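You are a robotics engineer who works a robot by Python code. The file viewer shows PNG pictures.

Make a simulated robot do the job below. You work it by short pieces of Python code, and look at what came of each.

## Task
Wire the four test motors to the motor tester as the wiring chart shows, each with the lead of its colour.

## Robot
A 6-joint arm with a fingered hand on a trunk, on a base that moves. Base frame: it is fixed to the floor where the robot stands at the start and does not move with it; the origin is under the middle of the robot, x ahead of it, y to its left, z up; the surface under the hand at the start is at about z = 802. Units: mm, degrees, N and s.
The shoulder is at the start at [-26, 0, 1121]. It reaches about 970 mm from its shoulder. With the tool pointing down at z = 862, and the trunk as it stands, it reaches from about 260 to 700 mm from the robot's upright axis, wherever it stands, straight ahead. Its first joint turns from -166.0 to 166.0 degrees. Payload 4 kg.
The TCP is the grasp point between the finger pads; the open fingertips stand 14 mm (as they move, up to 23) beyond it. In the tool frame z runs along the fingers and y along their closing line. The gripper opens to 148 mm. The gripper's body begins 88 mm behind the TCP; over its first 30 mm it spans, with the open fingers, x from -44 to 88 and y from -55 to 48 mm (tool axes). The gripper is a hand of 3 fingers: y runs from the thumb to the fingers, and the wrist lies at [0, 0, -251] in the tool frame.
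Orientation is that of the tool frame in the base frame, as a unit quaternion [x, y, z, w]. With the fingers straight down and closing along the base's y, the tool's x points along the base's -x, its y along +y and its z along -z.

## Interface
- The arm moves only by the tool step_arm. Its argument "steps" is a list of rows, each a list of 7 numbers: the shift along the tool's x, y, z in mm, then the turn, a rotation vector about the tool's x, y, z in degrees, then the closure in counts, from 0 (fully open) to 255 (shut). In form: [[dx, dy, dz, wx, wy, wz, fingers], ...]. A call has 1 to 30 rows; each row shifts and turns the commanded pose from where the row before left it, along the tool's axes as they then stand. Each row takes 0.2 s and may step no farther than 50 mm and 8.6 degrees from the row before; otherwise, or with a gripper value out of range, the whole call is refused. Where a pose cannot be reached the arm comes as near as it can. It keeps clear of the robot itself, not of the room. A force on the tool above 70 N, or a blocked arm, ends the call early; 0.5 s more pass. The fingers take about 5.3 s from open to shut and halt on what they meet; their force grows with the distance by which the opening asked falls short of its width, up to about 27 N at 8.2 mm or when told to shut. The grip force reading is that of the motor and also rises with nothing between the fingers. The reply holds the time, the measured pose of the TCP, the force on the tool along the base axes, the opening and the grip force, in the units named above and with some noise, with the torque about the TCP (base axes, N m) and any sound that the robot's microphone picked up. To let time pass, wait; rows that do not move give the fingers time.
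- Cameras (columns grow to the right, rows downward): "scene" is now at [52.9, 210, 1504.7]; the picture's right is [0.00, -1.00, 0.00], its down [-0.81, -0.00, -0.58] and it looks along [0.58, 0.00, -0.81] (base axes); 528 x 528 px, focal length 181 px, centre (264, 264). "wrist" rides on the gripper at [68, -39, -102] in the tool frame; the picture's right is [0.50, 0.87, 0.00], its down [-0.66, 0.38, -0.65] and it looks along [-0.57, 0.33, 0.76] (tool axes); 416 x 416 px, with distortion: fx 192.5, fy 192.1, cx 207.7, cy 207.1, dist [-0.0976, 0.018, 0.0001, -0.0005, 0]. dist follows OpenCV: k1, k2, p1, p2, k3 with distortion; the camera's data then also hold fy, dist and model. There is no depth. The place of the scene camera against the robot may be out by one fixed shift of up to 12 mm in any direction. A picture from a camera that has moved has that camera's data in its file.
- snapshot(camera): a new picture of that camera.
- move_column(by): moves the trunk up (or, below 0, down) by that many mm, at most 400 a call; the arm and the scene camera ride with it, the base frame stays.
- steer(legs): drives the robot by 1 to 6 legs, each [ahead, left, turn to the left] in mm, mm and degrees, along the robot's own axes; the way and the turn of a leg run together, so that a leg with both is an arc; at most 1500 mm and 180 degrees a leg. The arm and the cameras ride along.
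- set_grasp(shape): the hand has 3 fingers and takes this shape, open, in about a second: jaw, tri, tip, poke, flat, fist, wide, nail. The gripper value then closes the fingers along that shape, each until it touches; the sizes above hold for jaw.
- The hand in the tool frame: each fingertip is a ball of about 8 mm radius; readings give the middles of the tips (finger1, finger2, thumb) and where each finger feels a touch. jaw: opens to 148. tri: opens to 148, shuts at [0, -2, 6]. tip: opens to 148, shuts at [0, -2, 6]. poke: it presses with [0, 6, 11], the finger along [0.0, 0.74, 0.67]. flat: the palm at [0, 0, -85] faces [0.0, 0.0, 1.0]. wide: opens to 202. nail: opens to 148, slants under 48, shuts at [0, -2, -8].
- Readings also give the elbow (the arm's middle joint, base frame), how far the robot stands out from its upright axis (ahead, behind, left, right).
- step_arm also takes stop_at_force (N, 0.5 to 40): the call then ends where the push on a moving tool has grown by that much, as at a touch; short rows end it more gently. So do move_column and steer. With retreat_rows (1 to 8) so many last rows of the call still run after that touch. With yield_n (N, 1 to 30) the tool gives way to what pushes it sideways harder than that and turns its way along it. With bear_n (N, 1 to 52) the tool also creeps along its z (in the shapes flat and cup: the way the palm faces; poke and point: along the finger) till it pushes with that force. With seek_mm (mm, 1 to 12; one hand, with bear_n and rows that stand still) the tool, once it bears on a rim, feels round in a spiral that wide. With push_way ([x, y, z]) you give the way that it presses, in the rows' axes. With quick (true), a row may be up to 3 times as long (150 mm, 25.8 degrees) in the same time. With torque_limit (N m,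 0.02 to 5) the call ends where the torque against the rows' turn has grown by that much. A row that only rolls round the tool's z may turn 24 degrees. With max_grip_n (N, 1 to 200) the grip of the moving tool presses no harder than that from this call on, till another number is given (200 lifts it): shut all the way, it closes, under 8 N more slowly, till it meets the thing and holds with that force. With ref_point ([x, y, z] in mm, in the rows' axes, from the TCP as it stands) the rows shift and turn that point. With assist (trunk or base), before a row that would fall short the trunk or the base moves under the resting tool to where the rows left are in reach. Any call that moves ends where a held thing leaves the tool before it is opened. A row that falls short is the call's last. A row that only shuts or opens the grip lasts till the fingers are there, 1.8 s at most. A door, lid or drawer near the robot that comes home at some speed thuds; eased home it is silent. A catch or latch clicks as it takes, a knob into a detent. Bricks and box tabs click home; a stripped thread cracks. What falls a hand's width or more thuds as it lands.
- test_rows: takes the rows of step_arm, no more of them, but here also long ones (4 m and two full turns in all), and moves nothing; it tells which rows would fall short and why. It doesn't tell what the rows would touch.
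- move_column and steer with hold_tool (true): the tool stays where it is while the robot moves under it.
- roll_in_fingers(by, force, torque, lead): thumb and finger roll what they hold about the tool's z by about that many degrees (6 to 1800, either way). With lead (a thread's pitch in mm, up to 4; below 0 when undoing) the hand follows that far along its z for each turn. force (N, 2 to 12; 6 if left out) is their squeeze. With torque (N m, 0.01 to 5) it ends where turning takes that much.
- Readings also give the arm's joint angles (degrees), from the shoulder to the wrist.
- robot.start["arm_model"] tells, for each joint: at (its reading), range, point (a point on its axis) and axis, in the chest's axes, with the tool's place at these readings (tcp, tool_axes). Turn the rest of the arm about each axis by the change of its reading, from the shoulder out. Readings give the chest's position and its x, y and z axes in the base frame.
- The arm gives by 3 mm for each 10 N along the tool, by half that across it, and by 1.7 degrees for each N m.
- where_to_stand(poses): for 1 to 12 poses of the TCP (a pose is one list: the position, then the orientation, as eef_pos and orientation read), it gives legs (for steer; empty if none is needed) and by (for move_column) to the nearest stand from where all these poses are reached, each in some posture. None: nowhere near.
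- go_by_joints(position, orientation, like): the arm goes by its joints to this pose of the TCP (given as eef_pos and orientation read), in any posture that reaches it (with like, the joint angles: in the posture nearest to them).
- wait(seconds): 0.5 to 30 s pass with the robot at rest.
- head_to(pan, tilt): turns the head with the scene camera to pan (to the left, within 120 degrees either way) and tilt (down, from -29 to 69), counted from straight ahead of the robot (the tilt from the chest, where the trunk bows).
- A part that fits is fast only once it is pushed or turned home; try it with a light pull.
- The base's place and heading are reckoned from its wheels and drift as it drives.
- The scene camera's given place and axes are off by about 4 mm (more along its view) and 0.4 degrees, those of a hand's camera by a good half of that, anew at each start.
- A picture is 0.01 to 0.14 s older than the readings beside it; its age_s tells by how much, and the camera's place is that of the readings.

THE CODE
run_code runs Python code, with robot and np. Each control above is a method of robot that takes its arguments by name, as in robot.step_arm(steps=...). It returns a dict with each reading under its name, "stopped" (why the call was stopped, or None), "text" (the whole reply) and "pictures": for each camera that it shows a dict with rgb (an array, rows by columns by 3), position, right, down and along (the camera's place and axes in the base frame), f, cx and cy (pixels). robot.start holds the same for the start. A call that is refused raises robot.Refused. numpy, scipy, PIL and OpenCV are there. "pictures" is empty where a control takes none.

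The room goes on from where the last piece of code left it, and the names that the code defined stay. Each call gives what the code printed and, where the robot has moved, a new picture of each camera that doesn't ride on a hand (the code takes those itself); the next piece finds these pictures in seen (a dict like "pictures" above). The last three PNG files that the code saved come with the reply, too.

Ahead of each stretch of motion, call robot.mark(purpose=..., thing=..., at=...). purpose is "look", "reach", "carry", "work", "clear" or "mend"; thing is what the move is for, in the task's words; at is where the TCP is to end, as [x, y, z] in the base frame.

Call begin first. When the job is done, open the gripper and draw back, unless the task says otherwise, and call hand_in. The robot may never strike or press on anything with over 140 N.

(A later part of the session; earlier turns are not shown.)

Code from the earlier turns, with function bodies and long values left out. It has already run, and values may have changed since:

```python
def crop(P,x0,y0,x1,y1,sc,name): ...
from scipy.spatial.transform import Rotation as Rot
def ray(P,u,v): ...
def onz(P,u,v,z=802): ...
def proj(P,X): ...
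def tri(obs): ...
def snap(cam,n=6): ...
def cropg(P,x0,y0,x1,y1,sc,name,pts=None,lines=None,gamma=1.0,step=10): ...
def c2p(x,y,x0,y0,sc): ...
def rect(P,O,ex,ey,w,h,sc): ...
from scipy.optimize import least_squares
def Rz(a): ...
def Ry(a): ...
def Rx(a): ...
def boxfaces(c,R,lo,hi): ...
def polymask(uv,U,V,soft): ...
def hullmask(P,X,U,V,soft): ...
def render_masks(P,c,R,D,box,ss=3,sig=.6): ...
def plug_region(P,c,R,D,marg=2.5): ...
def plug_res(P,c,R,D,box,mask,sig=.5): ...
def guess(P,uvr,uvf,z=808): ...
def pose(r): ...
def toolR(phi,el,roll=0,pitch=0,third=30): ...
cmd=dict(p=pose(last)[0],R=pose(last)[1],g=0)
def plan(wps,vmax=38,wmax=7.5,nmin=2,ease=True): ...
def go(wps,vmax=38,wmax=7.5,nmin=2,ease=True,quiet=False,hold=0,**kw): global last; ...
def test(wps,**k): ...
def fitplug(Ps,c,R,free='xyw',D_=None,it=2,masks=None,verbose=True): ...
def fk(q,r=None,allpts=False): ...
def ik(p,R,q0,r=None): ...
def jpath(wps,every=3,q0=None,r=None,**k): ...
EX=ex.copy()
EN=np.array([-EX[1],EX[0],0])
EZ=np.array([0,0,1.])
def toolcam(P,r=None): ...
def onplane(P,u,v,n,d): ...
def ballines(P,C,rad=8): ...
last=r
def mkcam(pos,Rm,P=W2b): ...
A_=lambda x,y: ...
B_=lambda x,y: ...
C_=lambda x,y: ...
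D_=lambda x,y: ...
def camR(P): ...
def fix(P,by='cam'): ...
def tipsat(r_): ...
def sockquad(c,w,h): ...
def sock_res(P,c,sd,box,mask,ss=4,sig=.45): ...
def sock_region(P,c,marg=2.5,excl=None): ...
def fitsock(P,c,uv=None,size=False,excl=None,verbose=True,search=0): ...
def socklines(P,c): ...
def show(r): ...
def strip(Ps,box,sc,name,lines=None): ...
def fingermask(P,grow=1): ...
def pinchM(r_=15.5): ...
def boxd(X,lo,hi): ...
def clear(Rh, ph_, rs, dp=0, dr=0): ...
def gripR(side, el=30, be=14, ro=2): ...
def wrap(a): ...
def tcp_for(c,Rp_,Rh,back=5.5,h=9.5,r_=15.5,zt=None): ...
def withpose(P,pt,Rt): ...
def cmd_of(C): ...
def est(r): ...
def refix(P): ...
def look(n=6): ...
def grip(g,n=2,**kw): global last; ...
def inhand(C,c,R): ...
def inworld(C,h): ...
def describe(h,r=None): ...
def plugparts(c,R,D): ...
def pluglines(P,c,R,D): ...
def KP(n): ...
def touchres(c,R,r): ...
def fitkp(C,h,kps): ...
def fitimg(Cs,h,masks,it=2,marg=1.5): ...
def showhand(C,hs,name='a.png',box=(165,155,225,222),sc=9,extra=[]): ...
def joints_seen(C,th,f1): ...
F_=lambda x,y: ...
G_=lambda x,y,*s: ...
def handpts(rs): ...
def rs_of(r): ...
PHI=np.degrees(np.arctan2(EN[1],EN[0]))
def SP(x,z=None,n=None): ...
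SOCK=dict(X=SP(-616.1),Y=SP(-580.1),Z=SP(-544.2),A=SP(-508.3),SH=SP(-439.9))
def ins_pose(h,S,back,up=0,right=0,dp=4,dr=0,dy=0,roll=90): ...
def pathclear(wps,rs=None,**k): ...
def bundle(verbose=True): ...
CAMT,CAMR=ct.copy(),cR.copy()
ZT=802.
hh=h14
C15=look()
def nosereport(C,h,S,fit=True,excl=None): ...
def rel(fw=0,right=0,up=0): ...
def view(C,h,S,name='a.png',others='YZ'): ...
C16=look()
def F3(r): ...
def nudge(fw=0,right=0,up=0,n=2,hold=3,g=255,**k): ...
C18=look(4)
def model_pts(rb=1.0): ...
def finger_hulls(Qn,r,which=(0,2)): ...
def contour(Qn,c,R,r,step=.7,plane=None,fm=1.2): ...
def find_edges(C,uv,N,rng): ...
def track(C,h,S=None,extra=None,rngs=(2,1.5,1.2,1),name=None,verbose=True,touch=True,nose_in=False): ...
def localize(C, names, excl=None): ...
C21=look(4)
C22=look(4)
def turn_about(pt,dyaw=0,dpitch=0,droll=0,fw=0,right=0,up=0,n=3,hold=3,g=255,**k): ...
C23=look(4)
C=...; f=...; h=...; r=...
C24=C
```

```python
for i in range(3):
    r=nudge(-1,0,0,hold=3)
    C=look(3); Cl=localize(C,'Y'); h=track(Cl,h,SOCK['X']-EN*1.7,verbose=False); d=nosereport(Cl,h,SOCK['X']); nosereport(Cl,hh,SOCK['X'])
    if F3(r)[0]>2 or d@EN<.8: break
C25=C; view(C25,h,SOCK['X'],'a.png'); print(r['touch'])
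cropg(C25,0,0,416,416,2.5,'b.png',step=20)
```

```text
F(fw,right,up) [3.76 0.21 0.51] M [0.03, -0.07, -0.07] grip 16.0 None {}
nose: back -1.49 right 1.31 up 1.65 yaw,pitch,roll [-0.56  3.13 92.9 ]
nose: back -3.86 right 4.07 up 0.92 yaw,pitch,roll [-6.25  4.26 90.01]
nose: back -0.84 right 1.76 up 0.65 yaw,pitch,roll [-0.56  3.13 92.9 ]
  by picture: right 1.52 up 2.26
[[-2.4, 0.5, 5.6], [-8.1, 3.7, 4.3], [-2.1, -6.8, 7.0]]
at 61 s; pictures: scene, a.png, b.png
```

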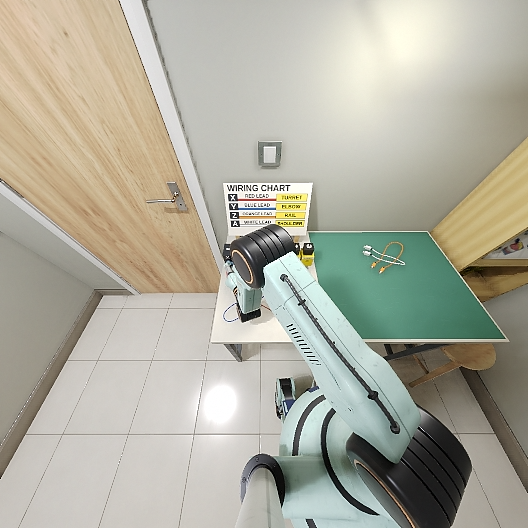

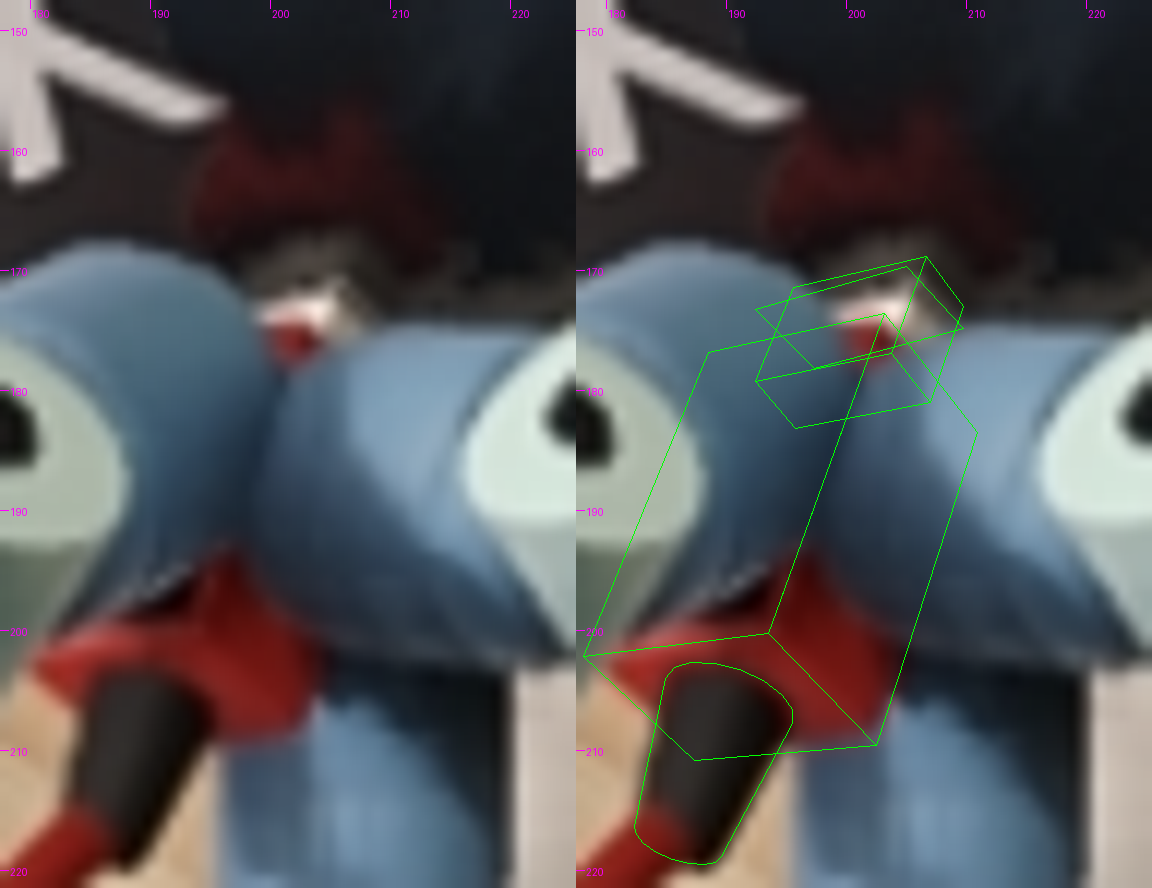

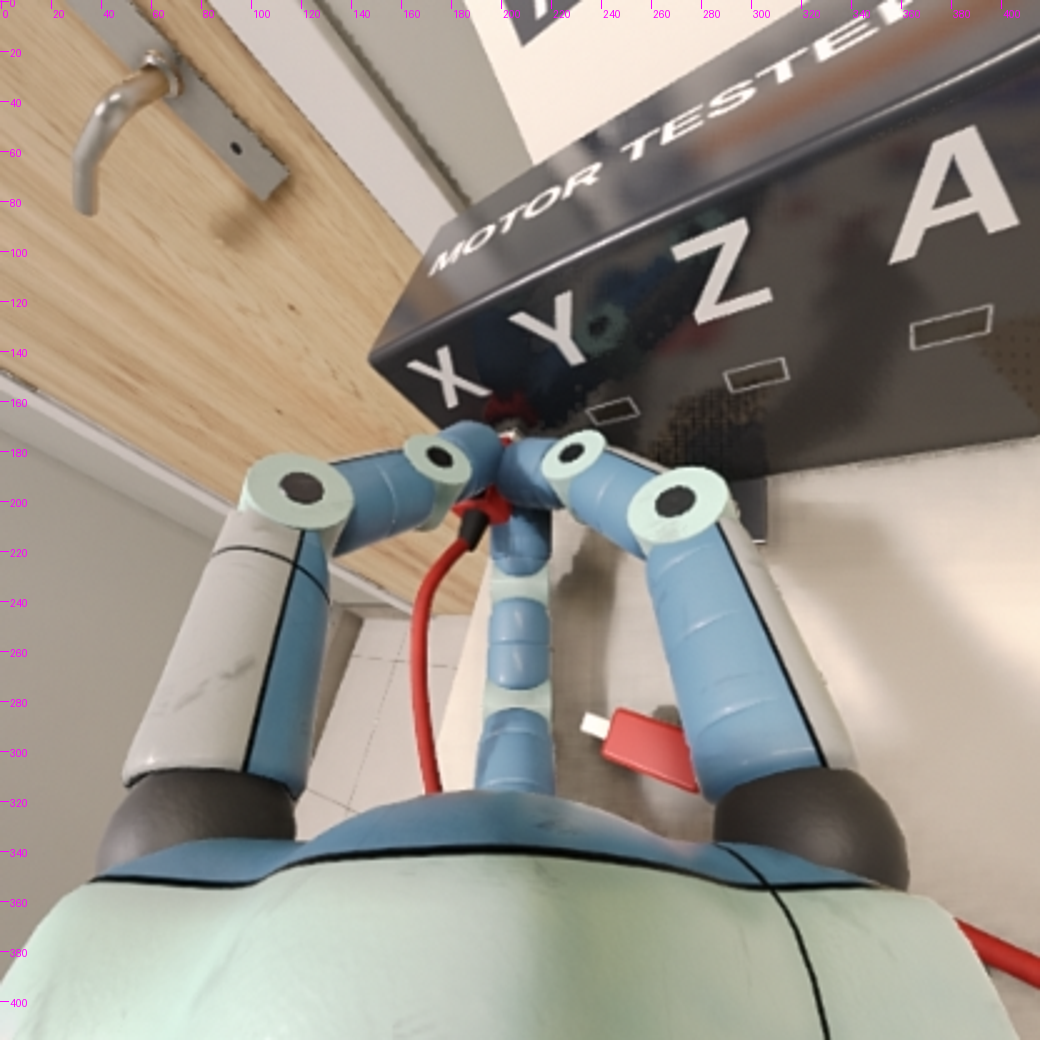

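```python
cP,RP=inworld(C25,h); RP=Rz(PHI)@Rx(90)
r=go([(rel(.8),cmd['R'],226)],nmin=1,hold=3)
C26=look(4); h26=track(C26,inhand(C26,cP,RP),SOCK['X']-EN*1.7,name='a.png',touch=False,extra=lambda c,R:np.array([(inworld(C26,(c,R))[0]-cP)[2]/.5])); nosereport(localize(C26,'Y'),h26,SOCK['X']); describe(h26)
cP=inworld(C26,h26)[0]
Rq=Rz(PHI)@Rx(90)@gripR(1,10,13,0)
pq=cP-EN*9.5-EX*1.5-Rq@[0,0,6]
H,rad,nm=handpts([17,17,17]); print('table',((H@Rq.T+pq)[:,2]-rad).min()-ZT,'now',((H@cmd['R'].T+C26['pt'])[:,2]-rad).min()-ZT,pq-C26['pt'])
jpath([(pq,Rq,220)])
```

```text
{'stopped': None, 'time_s': 62.8, 'eef_pos': [607.8, 684.4, 844.3], 'force': [0.4, -0.6, 0.1], 'moment': [0.02, -0.03, 0.02], 'finger_gap': 17.4, 'finger_force': 0.1, 'fingertips': [[14.8, 8.1, 5.5], [-15.5, 6.8, 6.1], [0.1, -15.6, 5.9]]}
{'mean force': [0.12, -0.05, -0.33]}
err [ 0.27  0.77 -0.34] [-0.1   0.43 -0.03]
edges 145 med 0.18 sd [0.31 0.17 0.5  2.22 0.79 0.74]
nose: back 1.59 right 1.37 up 0.55 yaw,pitch,roll [-1.04  4.53 86.83]
tips in plug frame [array([ 7.74, -2.45, 22.53]), array([ -3.73, -13.71,  -3.19]), array([-0.02, 13.05,  0.68])]
touch in plug frame []
el 23.4 beta 4.8 pinch line [0.11 0.99 0.06]
table 6.706056445518584 now 3.6068575488532133 [-12.28   8.23   1.23]
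0 [608. 684. 845.] [-37.  61. 110.  15. -80. 149.] 0.0
2 [595. 691. 846.] [-45.  60. 107.  36. -75. 144.] 0.0
at 63 s; pictures: scene, a.png
```

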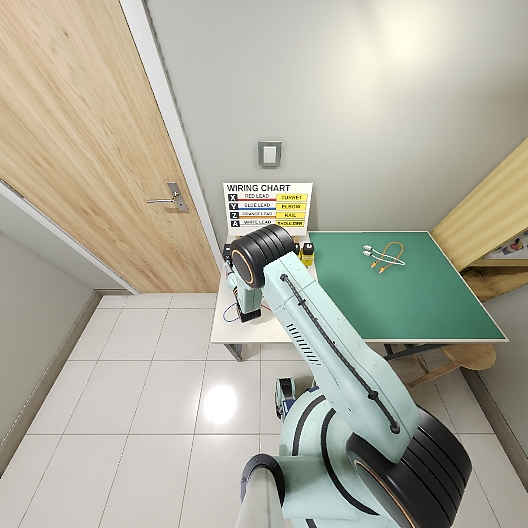

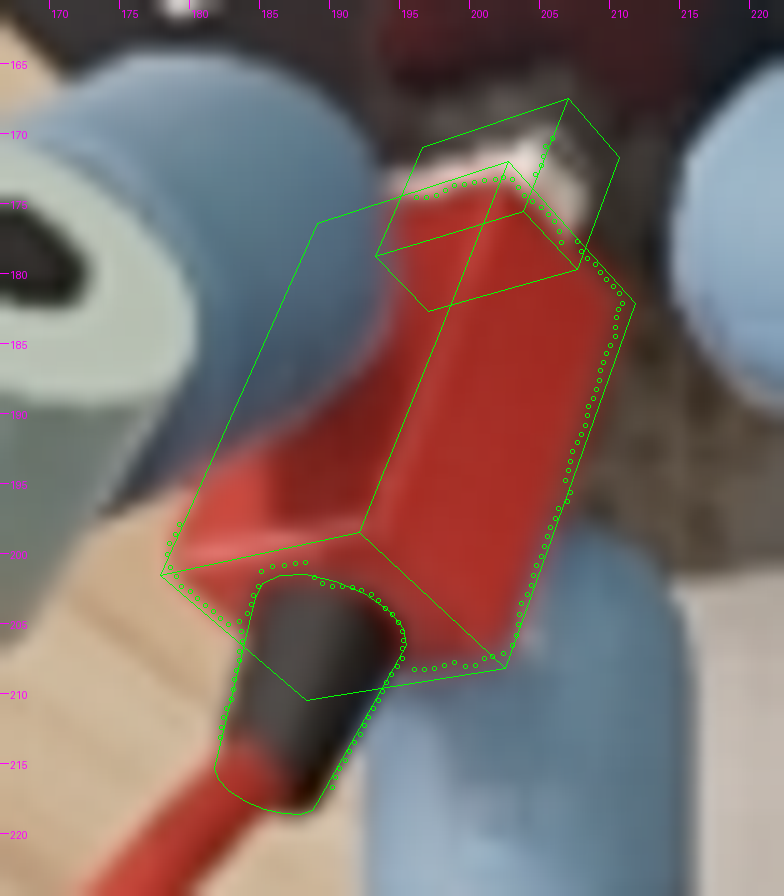

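```python
pq=cP-EN*9.5-EX*1.2+EZ*.5-Rq@[0,0,6]
r=go([(pq,Rq,220)],vmax=5,wmax=4,stop_at_force=4)
C27=look(3)
r=grip(255,3,max_grip_n=200); print(F3(r))
C28=look(3)
strip([C27,C28],(165,140,245,235),7,'a.png')
```

```text
{'stopped': None, 'time_s': 64.0, 'eef_pos': [594.8, 690.3, 846.3], 'force': [-0.3, -0.5, 0.0], 'moment': [-0.05, 0.01, -0.02], 'finger_gap': 19.8, 'finger_force': 0.1, 'fingertips': [[16.4, 9.1, 5.9], [-15.8, 9.2, 4.5], [-0.1, -17.9, 6.1]]}
err [ 0.11 -0.62 -0.3 ] [ 0.22  0.34 -0.12]
{'stopped': None, 'time_s': 65.7, 'eef_pos': [594.6, 690.3, 846.0], 'force': [-0.7, -0.4, -0.2], 'moment': [-0.03, 0.04, 0.01], 'finger_gap': 4.3, 'finger_force': 13.7, 'fingertips': [[6.7, 5.0, 6.1], [-13.9, 7.9, 5.9], [0.1, -9.6, 6.3]]}
{'mean force': [-0.55, -0.03, -0.11], 'touch': [[2.1, 1.0, 6.1], [-10.0, 4.1, 5.9], [-2.5, -3.4, 6.7]]}
[-0.55 -0.04 -0.11]
at 66 s; pictures: scene, a.png
```

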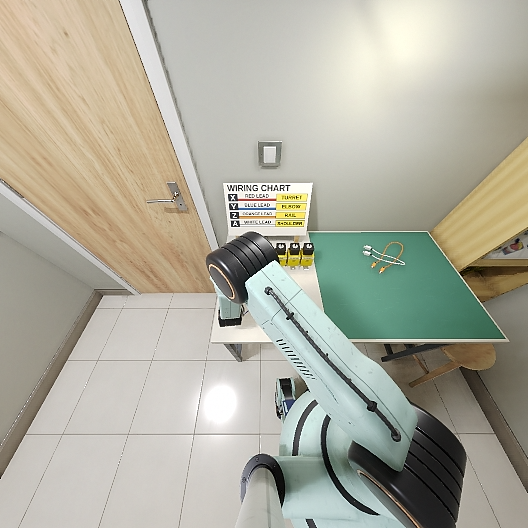

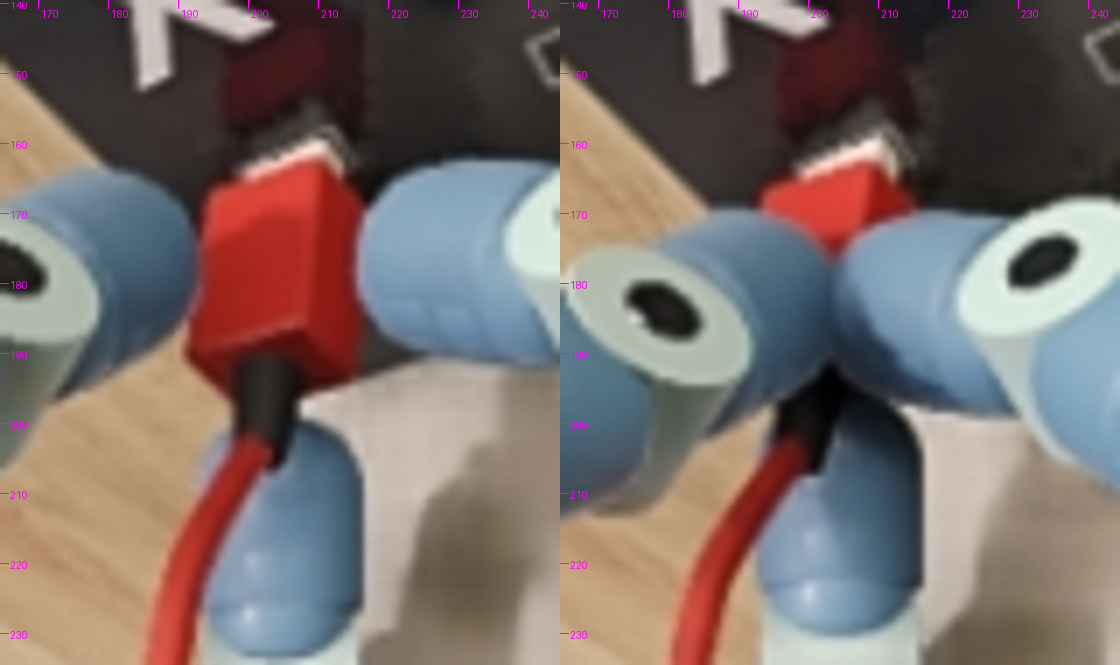

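```python
SOFF=EN*-2+EX*1.5+EZ*1.2
def touchw(r,S):
    p,R=est(r); return [None if t is None else ((p+R@np.array(t)-S)@np.c_[EN,EX,EZ]).round(1) for t in (r.get('touch') or [])]
def tipsw(r,S):
    p,R=est(r); return [((p+R@np.array(t)-S)@np.c_[EN,EX,EZ]).round(1) for t in r['fingertips']]
for C in (C15,C16,C18,C22,C24,C25,C28): print(touchw(C['r'],SOCK['X']))
print(tipsw(C27['r'],SOCK['X'])); print(tipsw(C28['r'],SOCK['X']))
h27=track(C27,inhand(C27,cP,RP),SOCK['X']+SOFF,name='a.png',touch=False,nose_in=True); nosereport(C27,h27,SOCK['X']+SOFF)
h27b=track(C27,inhand(C27,cP,RP),SOCK['X'],touch=False,nose_in=True); nosereport(C27,h27b,SOCK['X'])
h28=track(C28,(h27[0]+[-1,-1,0],h27[1]@Ry(-4)),SOCK['X']+SOFF,name='b.png',touch=False,nose_in=True,rngs=(3,2,2,1.5,1)); nosereport(C28,h28,SOCK['X']+SOFF); describe(h28)
```

```text
[array([-21.7,   8. ,   2.9]), array([-28. ,   3.7,  -4. ]), array([-24.6,   3.6,   6.9])]
[array([-17.1,   8.9,   1.9]), array([-25.5,   5. ,  -3.9]), array([-20.1,   3.7,   7.5])]
[array([-18.6,   8.8,   1.1]), array([-25.6,   5.1,  -4.1]), array([-20.4,   4.8,   7.8])]
[array([-17.3,  10.4,   1.6]), array([-21.3,   7.7,  -4. ]), array([-19. ,   7.6,   7. ])]
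[array([-17.7,   8.1,   1.3]), array([-21.6,   5.1,  -3.9]), array([-18.3,   4.5,   7.5])]
[array([-19. ,   8.5,   0.8]), array([-22.5,   5.8,  -4.2]), array([-17.8,   4.9,   7.2])]
[array([-29.7,   4.5,   3.5]), array([-33.3,  -4.3,  -4.6]), array([-29.8,  -1.7,   5.1])]
[array([-27.1,  20.6,   3.1]), array([-36.8,  -6.6, -11.1]), array([-28. ,  -6.7,  19. ])]
[array([-28.9,  10.4,   2.1]), array([-34.8,  -5.8,  -9.6]), array([-28.8,  -2.5,  11.7])]
edges 126 med 0.35 sd [0.29 0.16 0.53 1.8  0.66 0.95]
nose: back -2.98 right -0.07 up 0.09 yaw,pitch,roll [-1.69  3.39 93.48]
edges 129 med 0.28 sd [0.26 0.15 0.52 2.21 0.72 0.88]
nose: back -3.14 right 0.08 up 0.36 yaw,pitch,roll [-2.49 -0.9  90.02]
edges 37 med 0.20 sd [1.19 0.5  1.48 2.36 3.38 3.6 ]
nose: back -1.82 right 0.04 up -0.34 yaw,pitch,roll [-1.74 10.07 91.6 ]
tips in plug frame [array([-8.76, -3.47,  9.79]), array([-12.94, -16.57,  -5.83]), array([-10.63,   5.59,  -3.29])]
touch in plug frame [array([-9.89, -2.43,  3.89]), array([-12.35, -11.31,  -4.54]), array([-10.45,  -1.08,  -2.33])]
el 11.4 beta 3.6 pinch line [ 0.06  1.   -0.03]
at 66 s; pictures: a.png, b.png
```

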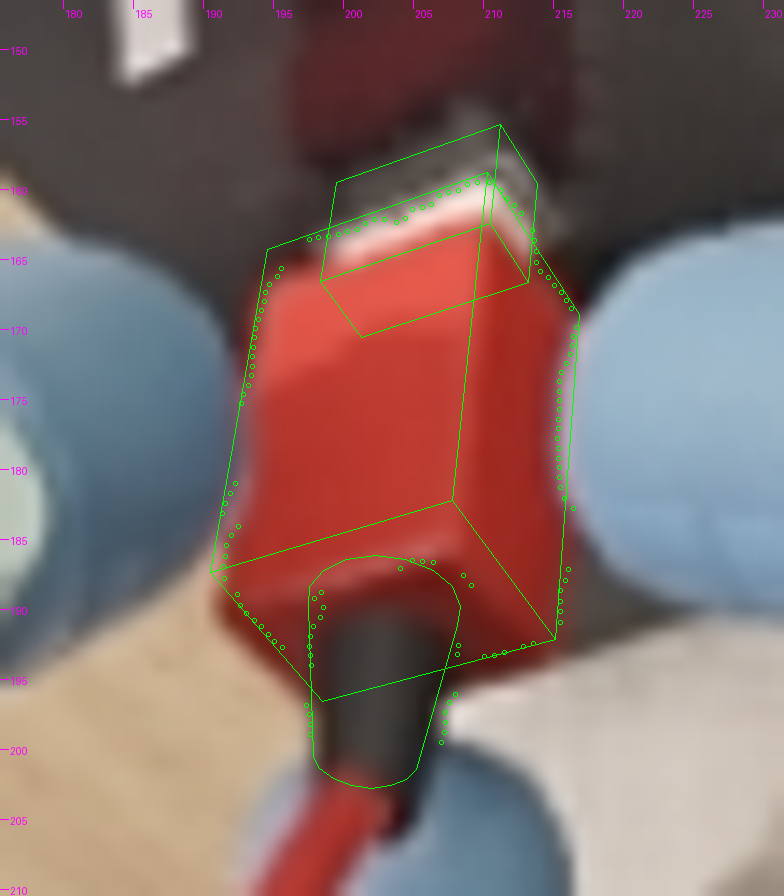

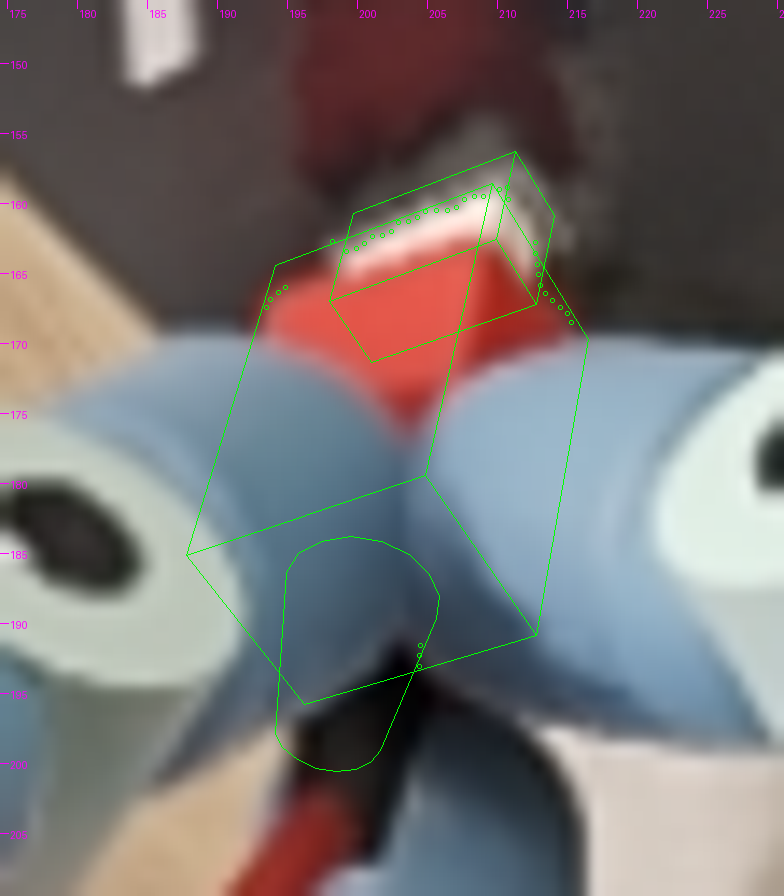

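```python
K_=lambda x,y,*s:(*c2p(x,y,176,146,14),*s)
def shift_to(C,h,key,uv):
    Qn=mkcam(CAMT,CAMR,C); X=h[0]+h[1]@KP(key); d=ray(Qn,*uv[:2]); return (h[0]+CAMT+d*((X-CAMT)@d)-X,h[1])
h0=shift_to(C27,inhand(C27,cP,RP),'rtl',K_(460,545))
for S in (SOCK['X']+SOFF,SOCK['X']):
    h27=track(C27,h0,S,name='a.png',touch=False,nose_in=True,rngs=(1.5,1.2,1)); nosereport(C27,h27,S)
    h28=track(C28,(h27[0]+[-.5,-.8,0],h27[1]@Ry(-4)),S,name='b.png',touch=False,nose_in=True,rngs=(1.5,1.2,1)); nosereport(C28,h28,S); describe(h28)
    hx=track(C26,h26,S,touch=False,nose_in=True,rngs=(1.5,1.2,1)); nosereport(C26,hx,S)
for C in (C25,C26,C27,C28): print([((fitsock(C,SOCK[n],search=1.6,verbose=False)-SOCK[n])@np.c_[EX,EZ]) for n in 'YZA'],nosereport(C,hh,SOCK['X']))
```

```text
edges 130 med 0.30 sd [0.27 0.15 0.52 1.5  0.74 0.69]
nose: back -2.13 right -0.21 up 0.42 yaw,pitch,roll [-2.37  1.68 83.31]
edges 65 med 0.22 sd [0.55 0.3  0.81 1.76 2.   1.77]
nose: back -2.68 right -0.18 up 0.38 yaw,pitch,roll [-5.75  0.97 81.05]
tips in plug frame [array([-9.08, -1.8 , 11.84]), array([-16.31, -11.09,  -5.31]), array([-10.33,   9.65,   0.7 ])]
touch in plug frame [array([-10.41,   0.45,   6.33]), array([-14.8 ,  -6.3 ,  -3.22]), array([-11.15,   2.97,   0.5 ])]
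el 17.2 beta 10.0 pinch line [0.21 0.97 0.13]
edges 142 med 0.24 sd [0.3  0.17 0.5  2.09 0.91 0.86]
nose: back -1.77 right 0.46 up -0.19 yaw,pitch,roll [ 0.67  4.49 91.79]
edges 127 med 0.29 sd [0.27 0.15 0.54 1.69 0.77 0.73]
nose: back -2.08 right 0.25 up 0.22 yaw,pitch,roll [-2.53  1.13 84.18]
edges 63 med 0.27 sd [0.63 0.33 0.87 1.84 2.25 2.06]
nose: back -2.64 right 0.17 up 0.13 yaw,pitch,roll [-5.48  0.86 81.3 ]
tips in plug frame [array([-10.99,  -0.47,  13.25]), array([-18.17,  -9.82,  -3.9 ]), array([-12.17,  10.94,   2.06])]
touch in plug frame [array([-12.29,   1.76,   7.72]), array([-16.66,  -5.02,  -1.82]), array([-13.  ,   4.26,   1.88])]
el 16.9 beta 10.2 pinch line [0.21 0.97 0.13]
edges 126 med 0.29 sd [0.33 0.18 0.56 2.41 1.   0.99]
nose: back -0.55 right 0.42 up 0.05 yaw,pitch,roll [ 1.4   4.49 93.41]
nose: back -3.21 right 4.52 up -0.07 yaw,pitch,roll [-6.25  4.26 90.01]
[array([ 0.07, -1.59]), array([ 0.41, -1.61]), array([ 0.76, -1.46])] [ 3.74 -4.09 -0.07]
nose: back -2.50 right 3.94 up -0.74 yaw,pitch,roll [-6.1   4.32 90.  ]
[array([2.31, 1.55]), array([-0.01, -1.83]), array([ 0.35, -1.68])] [ 2.97 -3.6  -0.74]
nose: back 8.75 right 1.10 up 0.17 yaw,pitch,roll [-18.31   6.17  86.62]
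[array([ 0.36, -1.53]), array([ 0.6, -1.5]), array([ 0.84, -1.38])] [-8.55 -2.16  0.17]
nose: back 8.74 right 1.17 up 0.05 yaw,pitch,roll [-18.35   6.15  86.58]
[array([ 0.32, -0.99]), array([ 0.52, -0.93]), array([ 0.72, -0.79])] [-8.53 -2.23  0.05]
at 66 s; pictures: a.png, b.png
```

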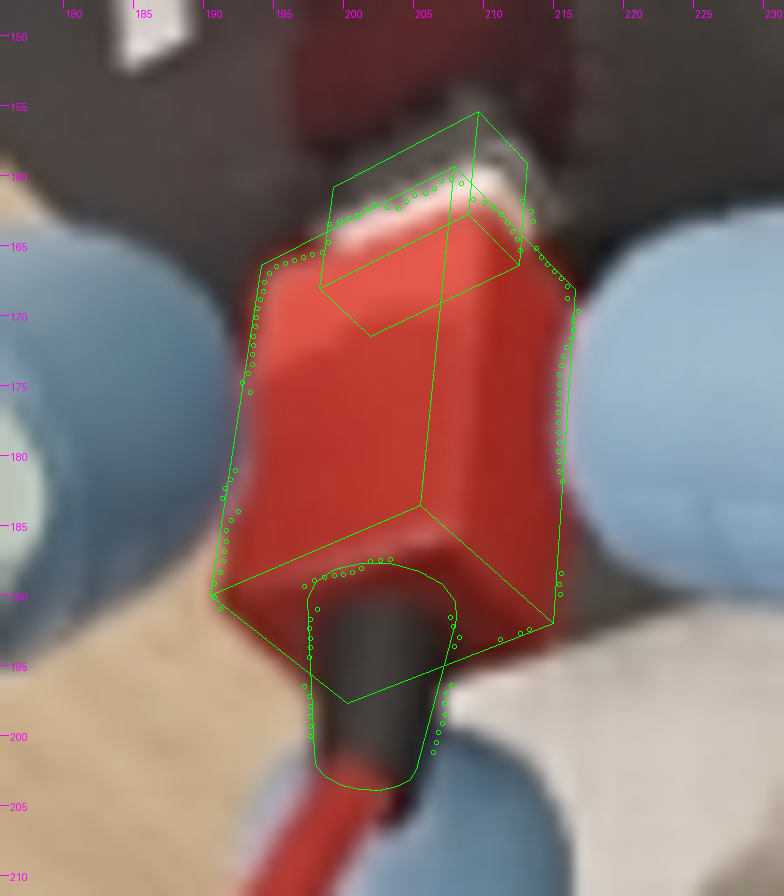

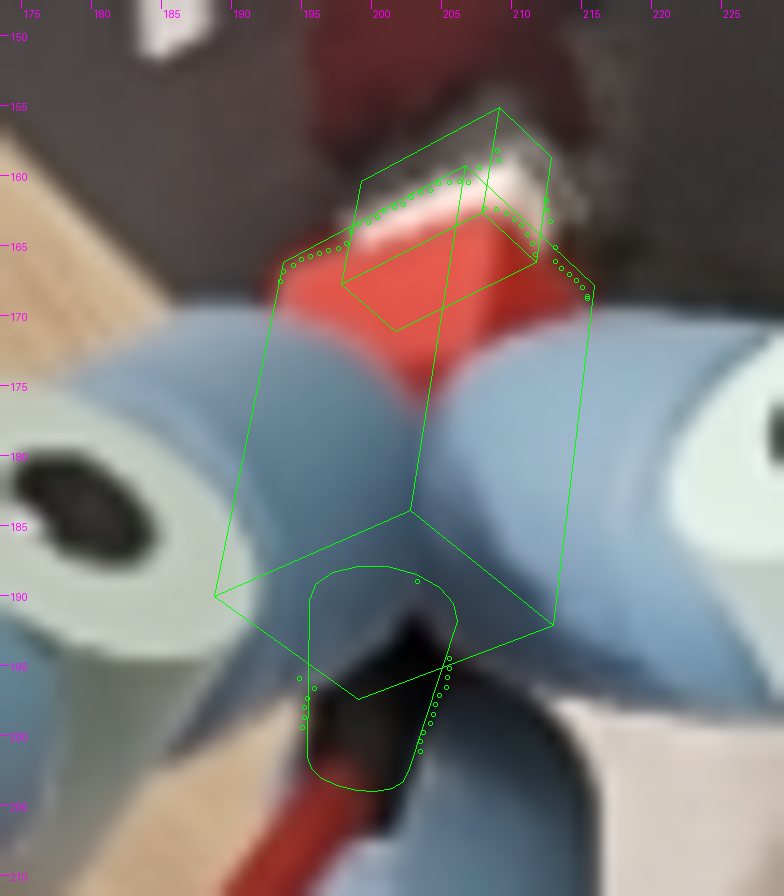

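```python
def fitkp2(C,h,kps,S):
    Qn=mkcam(CAMT,CAMR,C)
    ap=lambda q:(h[0]+q[:3],h[1]@Rot.from_rotvec(q[3:],degrees=True).as_matrix())
    def f(q):
        c,R=ap(q); cw,Rw=inworld(C,(c,R)); x=cw+Rw[:,0]*((S-cw)@EN)/(Rw[:,0]@EN)-S
        return np.r_[np.concatenate([(proj(Qn,c+R@KP(k))[0]-v[:2])/(v[2] if len(v)>2 else .5) for k,v in kps.items()]),x@EX/.4,x[2]/.4,q[3:]/20]
    s=least_squares(f,np.zeros(6)); print('res',s.fun[:-3].round(1),'sd',np.sqrt(np.diag(np.linalg.inv(s.jac.T@s.jac)))); return ap(s.x)
L27=localize(C27,'YZ'); L28=localize(C28,'YZ')
k27=dict(ftl=K_(480,218),fbl=K_(243,278),ftr=K_(583,330),rtl=K_(455,555),rbl=K_(200,610),rtr=K_(563,668),boot=K_(368,812))
k28=dict(ftl=(209.2,161.4),fbl=(192.3,165.6),ftr=(216.2,169.3,1),boot=(198.7,204.6))
for S in (SOCK['X'],SOCK['X']+SOFF):
    h27=fitkp2(L27,h27,k27,S); nosereport(L27,h27,S)
    h27=track(L27,h27,S,name='a.png',touch=False,nose_in=True,rngs=(1,1)); nosereport(L27,h27,S)
    h28=fitkp2(L28,h27,k28,S); nosereport(L28,h28,S)
    h28=track(L28,h28,S,name='b.png',touch=False,nose_in=True,rngs=(1,1)); nosereport(L28,h28,S); describe(h28)
    L=localize(C26,'ZA'); hx=track(L,h26,S,touch=False,nose_in=True,rngs=(1,1)); nosereport(L,hx,S)
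    L=localize(C25,'ZA'); hx=track(L,h,S,touch=False,nose_in=True,rngs=(1,1)); nosereport(L,hx,S)
```

```text
res [ 0.1 -1.4  3.4  0.5 -1.2  1.  -1.  -0.1  2.3  1.2 -1.6  1.   0.1 -1.5 -1.3  1.8] sd [0.32 0.22 0.67 1.4  0.83 0.98]
nose: back -3.08 right -0.33 up 0.73 yaw,pitch,roll [-3.38 -0.07 92.55]
edges 120 med 0.29 sd [0.29 0.17 0.56 1.61 0.62 0.73]
nose: back -1.46 right -0.35 up 0.40 yaw,pitch,roll [-1.08  4.39 95.26]
res [-0.7  0.1  2.9  0.1 -0.5  1.  -0.1 -0.2 -1.4  1.5] sd [0.49 0.33 0.94 2.44 1.51 1.97]
nose: back -2.53 right -0.20 up 0.69 yaw,pitch,roll [-7.88 -1.81 92.62]
edges 77 med 0.22 sd [0.29 0.2  0.56 1.88 1.06 1.15]
nose: back -3.36 right 0.78 up 0.24 yaw,pitch,roll [-11.71  -4.12  88.28]
tips in plug frame [array([-9.58,  4.11, 15.54]), array([-19.4 ,  -6.49,   0.57]), array([-11.29,  14.24,   3.24])]
touch in plug frame [array([-11.37,   5.8 ,   9.96]), array([-17.32,  -1.63,   1.87]), array([-12.61,   7.67,   3.98])]
el 21.7 beta 17.5 pinch line [ 0.3   0.96 -0.01]
edges 132 med 0.38 sd [0.33 0.2  0.57 2.52 1.14 0.96]
nose: back -1.48 right 0.27 up 0.10 yaw,pitch,roll [ 1.16  5.68 88.63]
edges 79 med 0.18 sd [0.34 0.22 0.73 2.88 1.29 1.19]
nose: back -1.39 right 0.09 up -0.10 yaw,pitch,roll [ 1.51  5.97 88.85]
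res [ 0.5 -1.9  3.3  0.4 -0.5  1.1 -0.9 -0.5  1.8  1.3 -1.1  1.3 -0.1 -1.1 -2.3  2.2] sd [0.32 0.22 0.66 1.36 0.76 0.99]
nose: back -3.35 right -0.76 up 0.83 yaw,pitch,roll [-3.12  0.85 92.2 ]
edges 138 med 0.33 sd [0.3  0.17 0.55 1.53 0.64 0.83]
nose: back -1.29 right -0.78 up 0.83 yaw,pitch,roll [-0.66  4.64 96.39]
res [-0.2 -0.5  3.1  0.4 -0.   1.2 -0.3  0.  -2.   1.9] sd [0.48 0.32 0.92 2.35 1.39 1.8 ]
nose: back -2.43 right -0.51 up 0.75 yaw,pitch,roll [-7.02  0.13 91.53]
edges 78 med 0.20 sd [0.31 0.21 0.57 1.93 1.1  1.16]
nose: back -3.32 right 0.53 up 0.32 yaw,pitch,roll [-11.59  -2.93  87.37]
tips in plug frame [array([-8.02,  1.97, 13.82]), array([-17.57,  -8.6 ,  -1.34]), array([-9.91, 12.25,  1.68])]
touch in plug frame [array([-9.83,  3.71,  8.27]), array([-15.6 ,  -3.71,   0.04]), array([-11.09,   5.65,   2.31])]
el 21.8 beta 15.9 pinch line [0.28 0.96 0.  ]
edges 139 med 0.21 sd [0.29 0.17 0.49 2.24 0.97 0.82]
nose: back -3.12 right 0.43 up -0.03 yaw,pitch,roll [-0.69  4.74 87.43]
edges 81 med 0.17 sd [0.3  0.2  0.6  2.75 1.15 1.04]
nose: back -2.96 right 0.05 up -0.13 yaw,pitch,roll [ 0.26  5.13 87.77]
at 66 s; pictures: a.png, b.png
```

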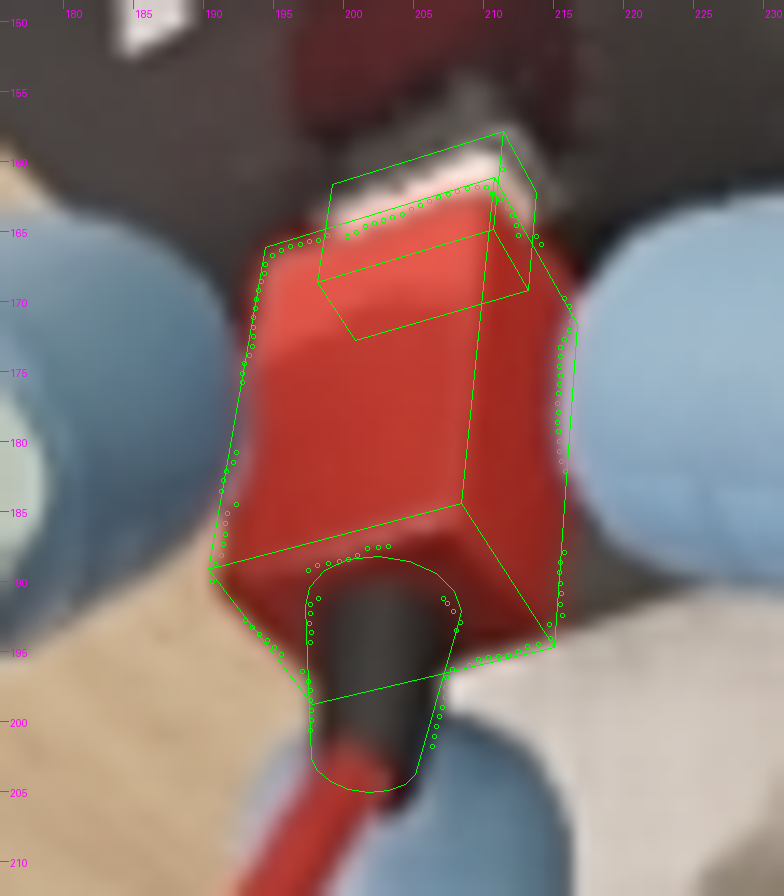

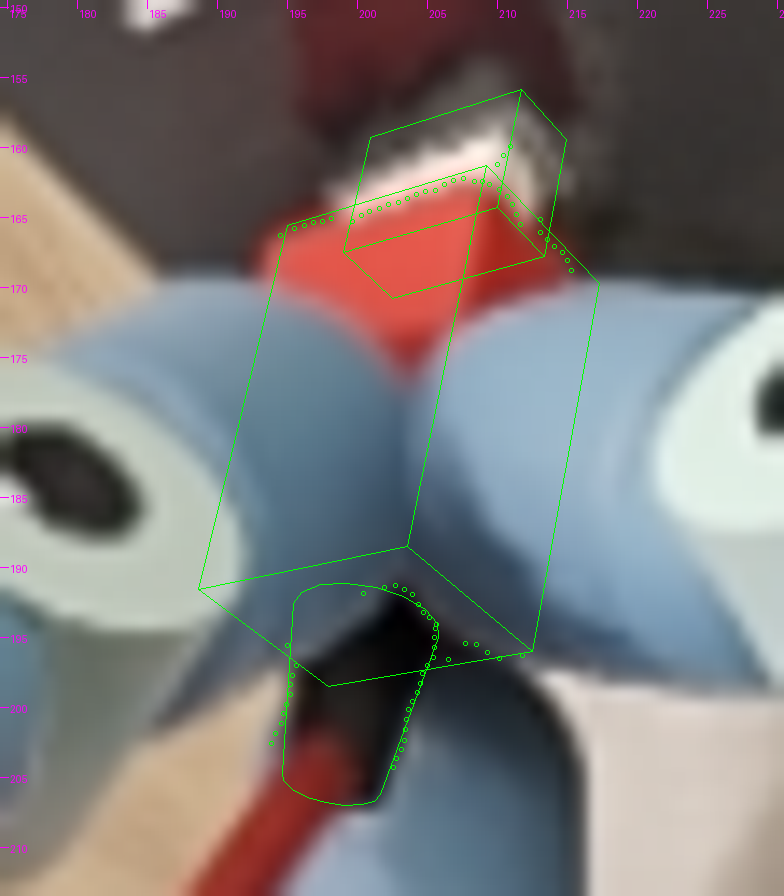

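```python
def pushinfo(S):
    p,R=est(last); print('   tcp',((p-S)@np.c_[EN,EX,EZ]).round(1),touchw(last,S))
r=nudge(1,2.8,0); pushinfo(SOCK['X'])
Cs=[look(2)]
for i in range(3):
    r=nudge(2.5,0,0,n=3,hold=2); pushinfo(SOCK['X']); Cs.append(look(2))
    f=F3(r)
    if np.hypot(f[1],f[2])>4 or f[0]<-20: break
strip(Cs,(182,145,226,220),6.5,'a.png')
```

```text
F(fw,right,up) [-2.84 -1.47 -0.31] M [0.02, 0.04, 0.07] grip 25.6 None {}
   tcp [-35.6   5.4   4.5] [array([-30.1,   5.5,   2.5]), array([-32.1,  -1.9,  -6.1]), array([-29.5,   0.8,   6. ])]
F(fw,right,up) [-6.62 -0.88  0.11] M [0.01, 0.11, 0.1] grip 26.8 None {}
   tcp [-35.1   4.8   5.1] [array([-29.9,   5.1,   3.1]), array([-32. ,  -2.3,  -5.3]), array([-29.7,   1.3,   5. ])]
F(fw,right,up) [-9.56 -0.76  0.07] M [-0.03, 0.07, 0.08] grip 27.4 None {}
   tcp [-33.5   4.9   4.3] [array([-27.1,   5.4,   2.6]), array([-29.8,  -1.9,  -5.8]), array([-28.6,   0.4,   4.4])]
F(fw,right,up) [-12.92  -0.93   0.02] M [0.0, 0.08, 0.03] grip 26.6 None {}
   tcp [-33.1   5.1   4.1] [array([-26.8,   5.3,   2.8]), array([-30. ,  -1.9,  -6.4]), array([-27.3,   1.3,   4.4])]
at 71 s; pictures: scene, a.png
```

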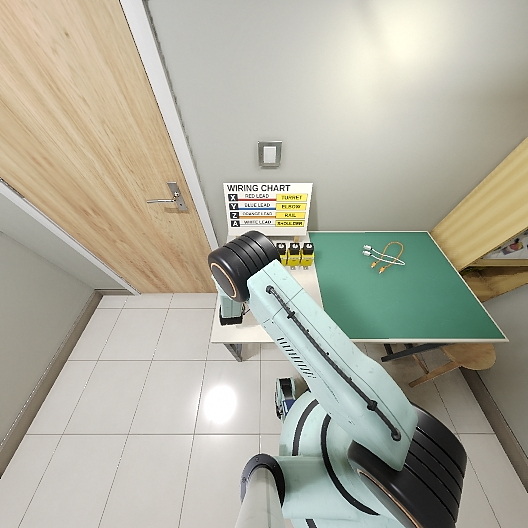

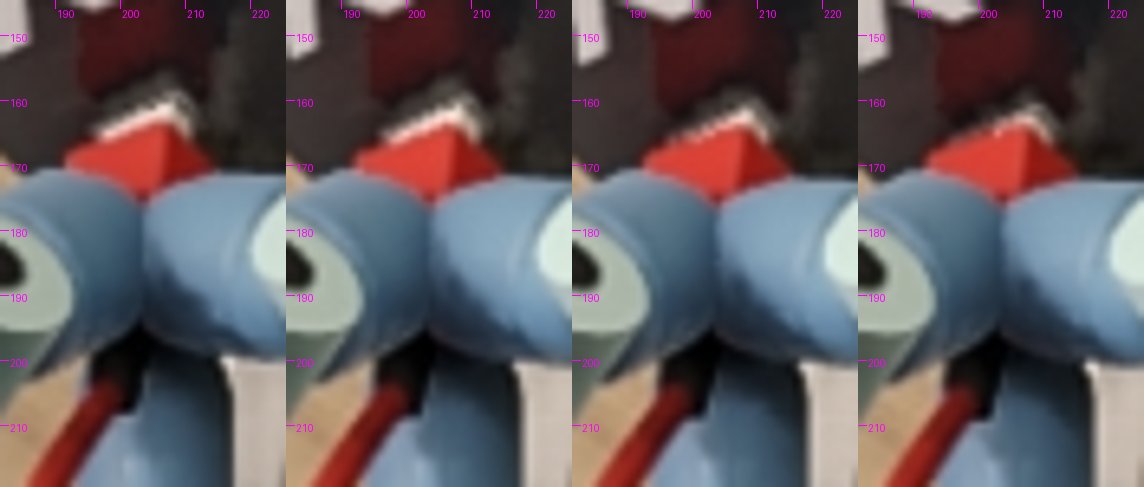

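```python
Cs=[]
for i in range(4):
    r=nudge(2.5,0,0,n=3,hold=2); pushinfo(SOCK['X']); Cs.append(look(2))
    f=F3(r)
    if 'sound' in r['text'] or 'click' in r['text']: print(r['text'])
    if np.hypot(f[1],f[2])>5 or f[0]<-24: break
strip(Cs,(182,145,226,220),6.5,'a.png')
```

```text
F(fw,right,up) [-12.6    0.27  -0.19] M [0.02, 0.09, 0.13] grip 26.8 None {'heard': 'snap'}
   tcp [-30.1   5.1   4.1] [array([-23.7,   4.9,   3.1]), array([-26.6,  -1.4,  -6.3]), array([-24.4,   0.4,   4.1])]
F(fw,right,up) [-17.39   1.14  -0.01] M [0.02, 0.07, 0.09] grip 26.6 None {}
   tcp [-28.9   5.1   4.2] [array([-22.9,   5.6,   2.3]), array([-25.6,  -3.1,  -5.2]), array([-23.6,   0.9,   4. ])]
F(fw,right,up) [-21.54   2.51   0.48] M [-0.04, 0.15, 0.11] grip 27.0 None {}
   tcp [-28.2   5.1   4.2] [array([-22.3,   5.4,   2.3]), array([-24.8,  -3.1,  -6.3]), array([-23.1,   1.3,   4.3])]
F(fw,right,up) [-27.98   3.79   1.08] M [-0.02, 0.14, 0.17] grip 26.7 None {}
   tcp [-28.1   5.6   4.6] [array([-23.9,   5.9,   2.5]), array([-25.1,  -0.6,  -7.5]), array([-23.4,   1.3,   4.5])]
at 75 s; pictures: scene, a.png
```

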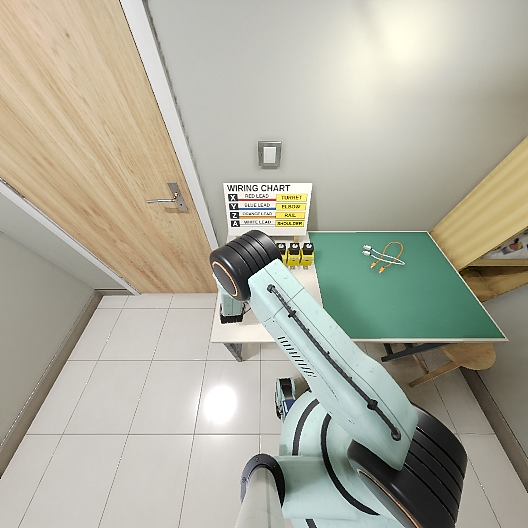

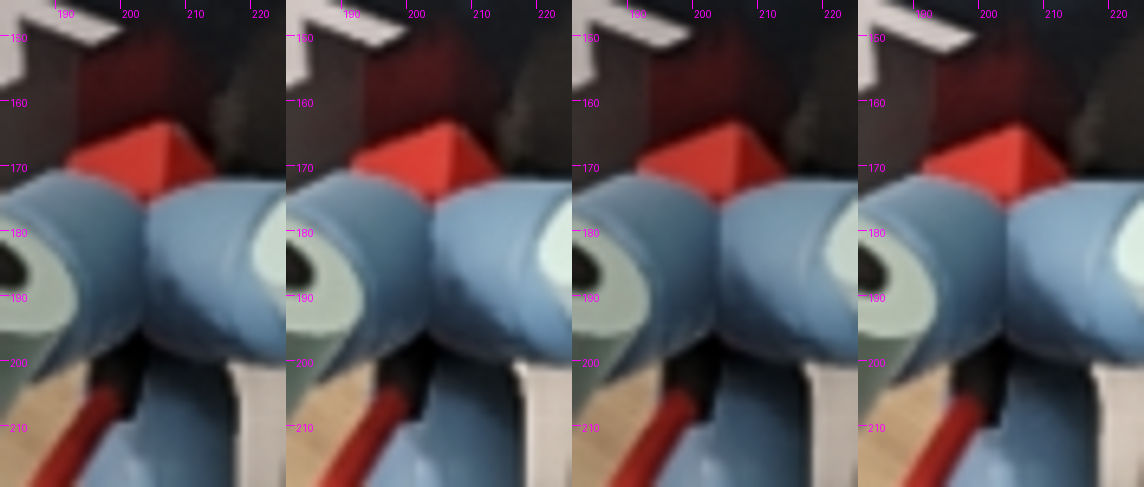

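```python
print((cmd['p']-SOCK['X'])@np.c_[EN,EX,EZ])
back=(cmd['p']-SOCK['X'])@EN+30
r=nudge(-back,0,0,n=4,hold=2); pushinfo(SOCK['X'])
for i in range(3):
    if F3(last)[0]>2.5: break
    r=nudge(-1.3,0,0,n=1,hold=3); pushinfo(SOCK['X'])
robot.mark(purpose='clear',thing='red lead',at=rel(-20,35,30).tolist())
r=go([(rel(.5),cmd['R'],209)],nmin=1,hold=3)
C29=look(4); S29=snap('scene',4)
cropg(C29,0,0,416,416,2.5,'a.png',step=20); crop(S29,205,235,335,345,8,'c.png')
L=localize(C29,'ZA'); hx=track(L,inhand(L,SOCK['X']-EN*11.5,Rz(PHI)@Rx(90)),SOCK['X'],name='b.png',touch=False,nose_in=True,rngs=(1.5,1,1)); nosereport(L,hx,SOCK['X'])
```

```text
[-16.52   5.24   4.31]
F(fw,right,up) [-0.87  0.09 -0.1 ] M [0.02, 0.07, 0.09] grip 27.4 None {}
   tcp [-29.2   6.2   4.4] [array([-24. ,   6.8,   2.6]), array([-24.7,  -0.1,  -6.1]), array([-23.3,   2.4,   4.7])]
F(fw,right,up) [1.24 1.37 0.02] M [0.04, 0.05, 0.02] grip 27.0 None {}
   tcp [-29.3   5.1   4.9] [array([-23.8,   5.1,   2.9]), array([-25.2,   0.3,  -5.3]), array([-23.7,   0.7,   5.4])]
F(fw,right,up) [ 4.07 -0.04  0.22] M [-0.01, 0.12, 0.03] grip 27.0 None {}
   tcp [-29.4   5.4   4.8] [array([-24.6,   7. ,   2.8]), array([-23.3,   0.2,  -5.9]), array([-24.2,   1.2,   5.7])]
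{'stopped': None, 'time_s': 80.1, 'eef_pos': [598.7, 690.6, 846.5], 'force': [-0.6, 0.5, 0.2], 'moment': [-0.03, -0.01, 0.01], 'finger_gap': 27.3, 'finger_force': 0.0, 'fingertips': [[19.1, 10.8, 6.5], [-19.1, 11.1, 6.6], [1.1, -20.2, 6.2]]}
{'mean force': [0.24, -0.11, 0.08]}
err [ 0.77  2.11 -0.1 ] [-0.12  0.25 -0.21]
edges 105 med 0.15 sd [0.23 0.15 0.45 1.57 0.66 0.64]
nose: back -7.92 right 0.75 up -0.78 yaw,pitch,roll [-2.07  3.34 90.56]
at 80 s; pictures: scene, a.png, c.png, b.png
```

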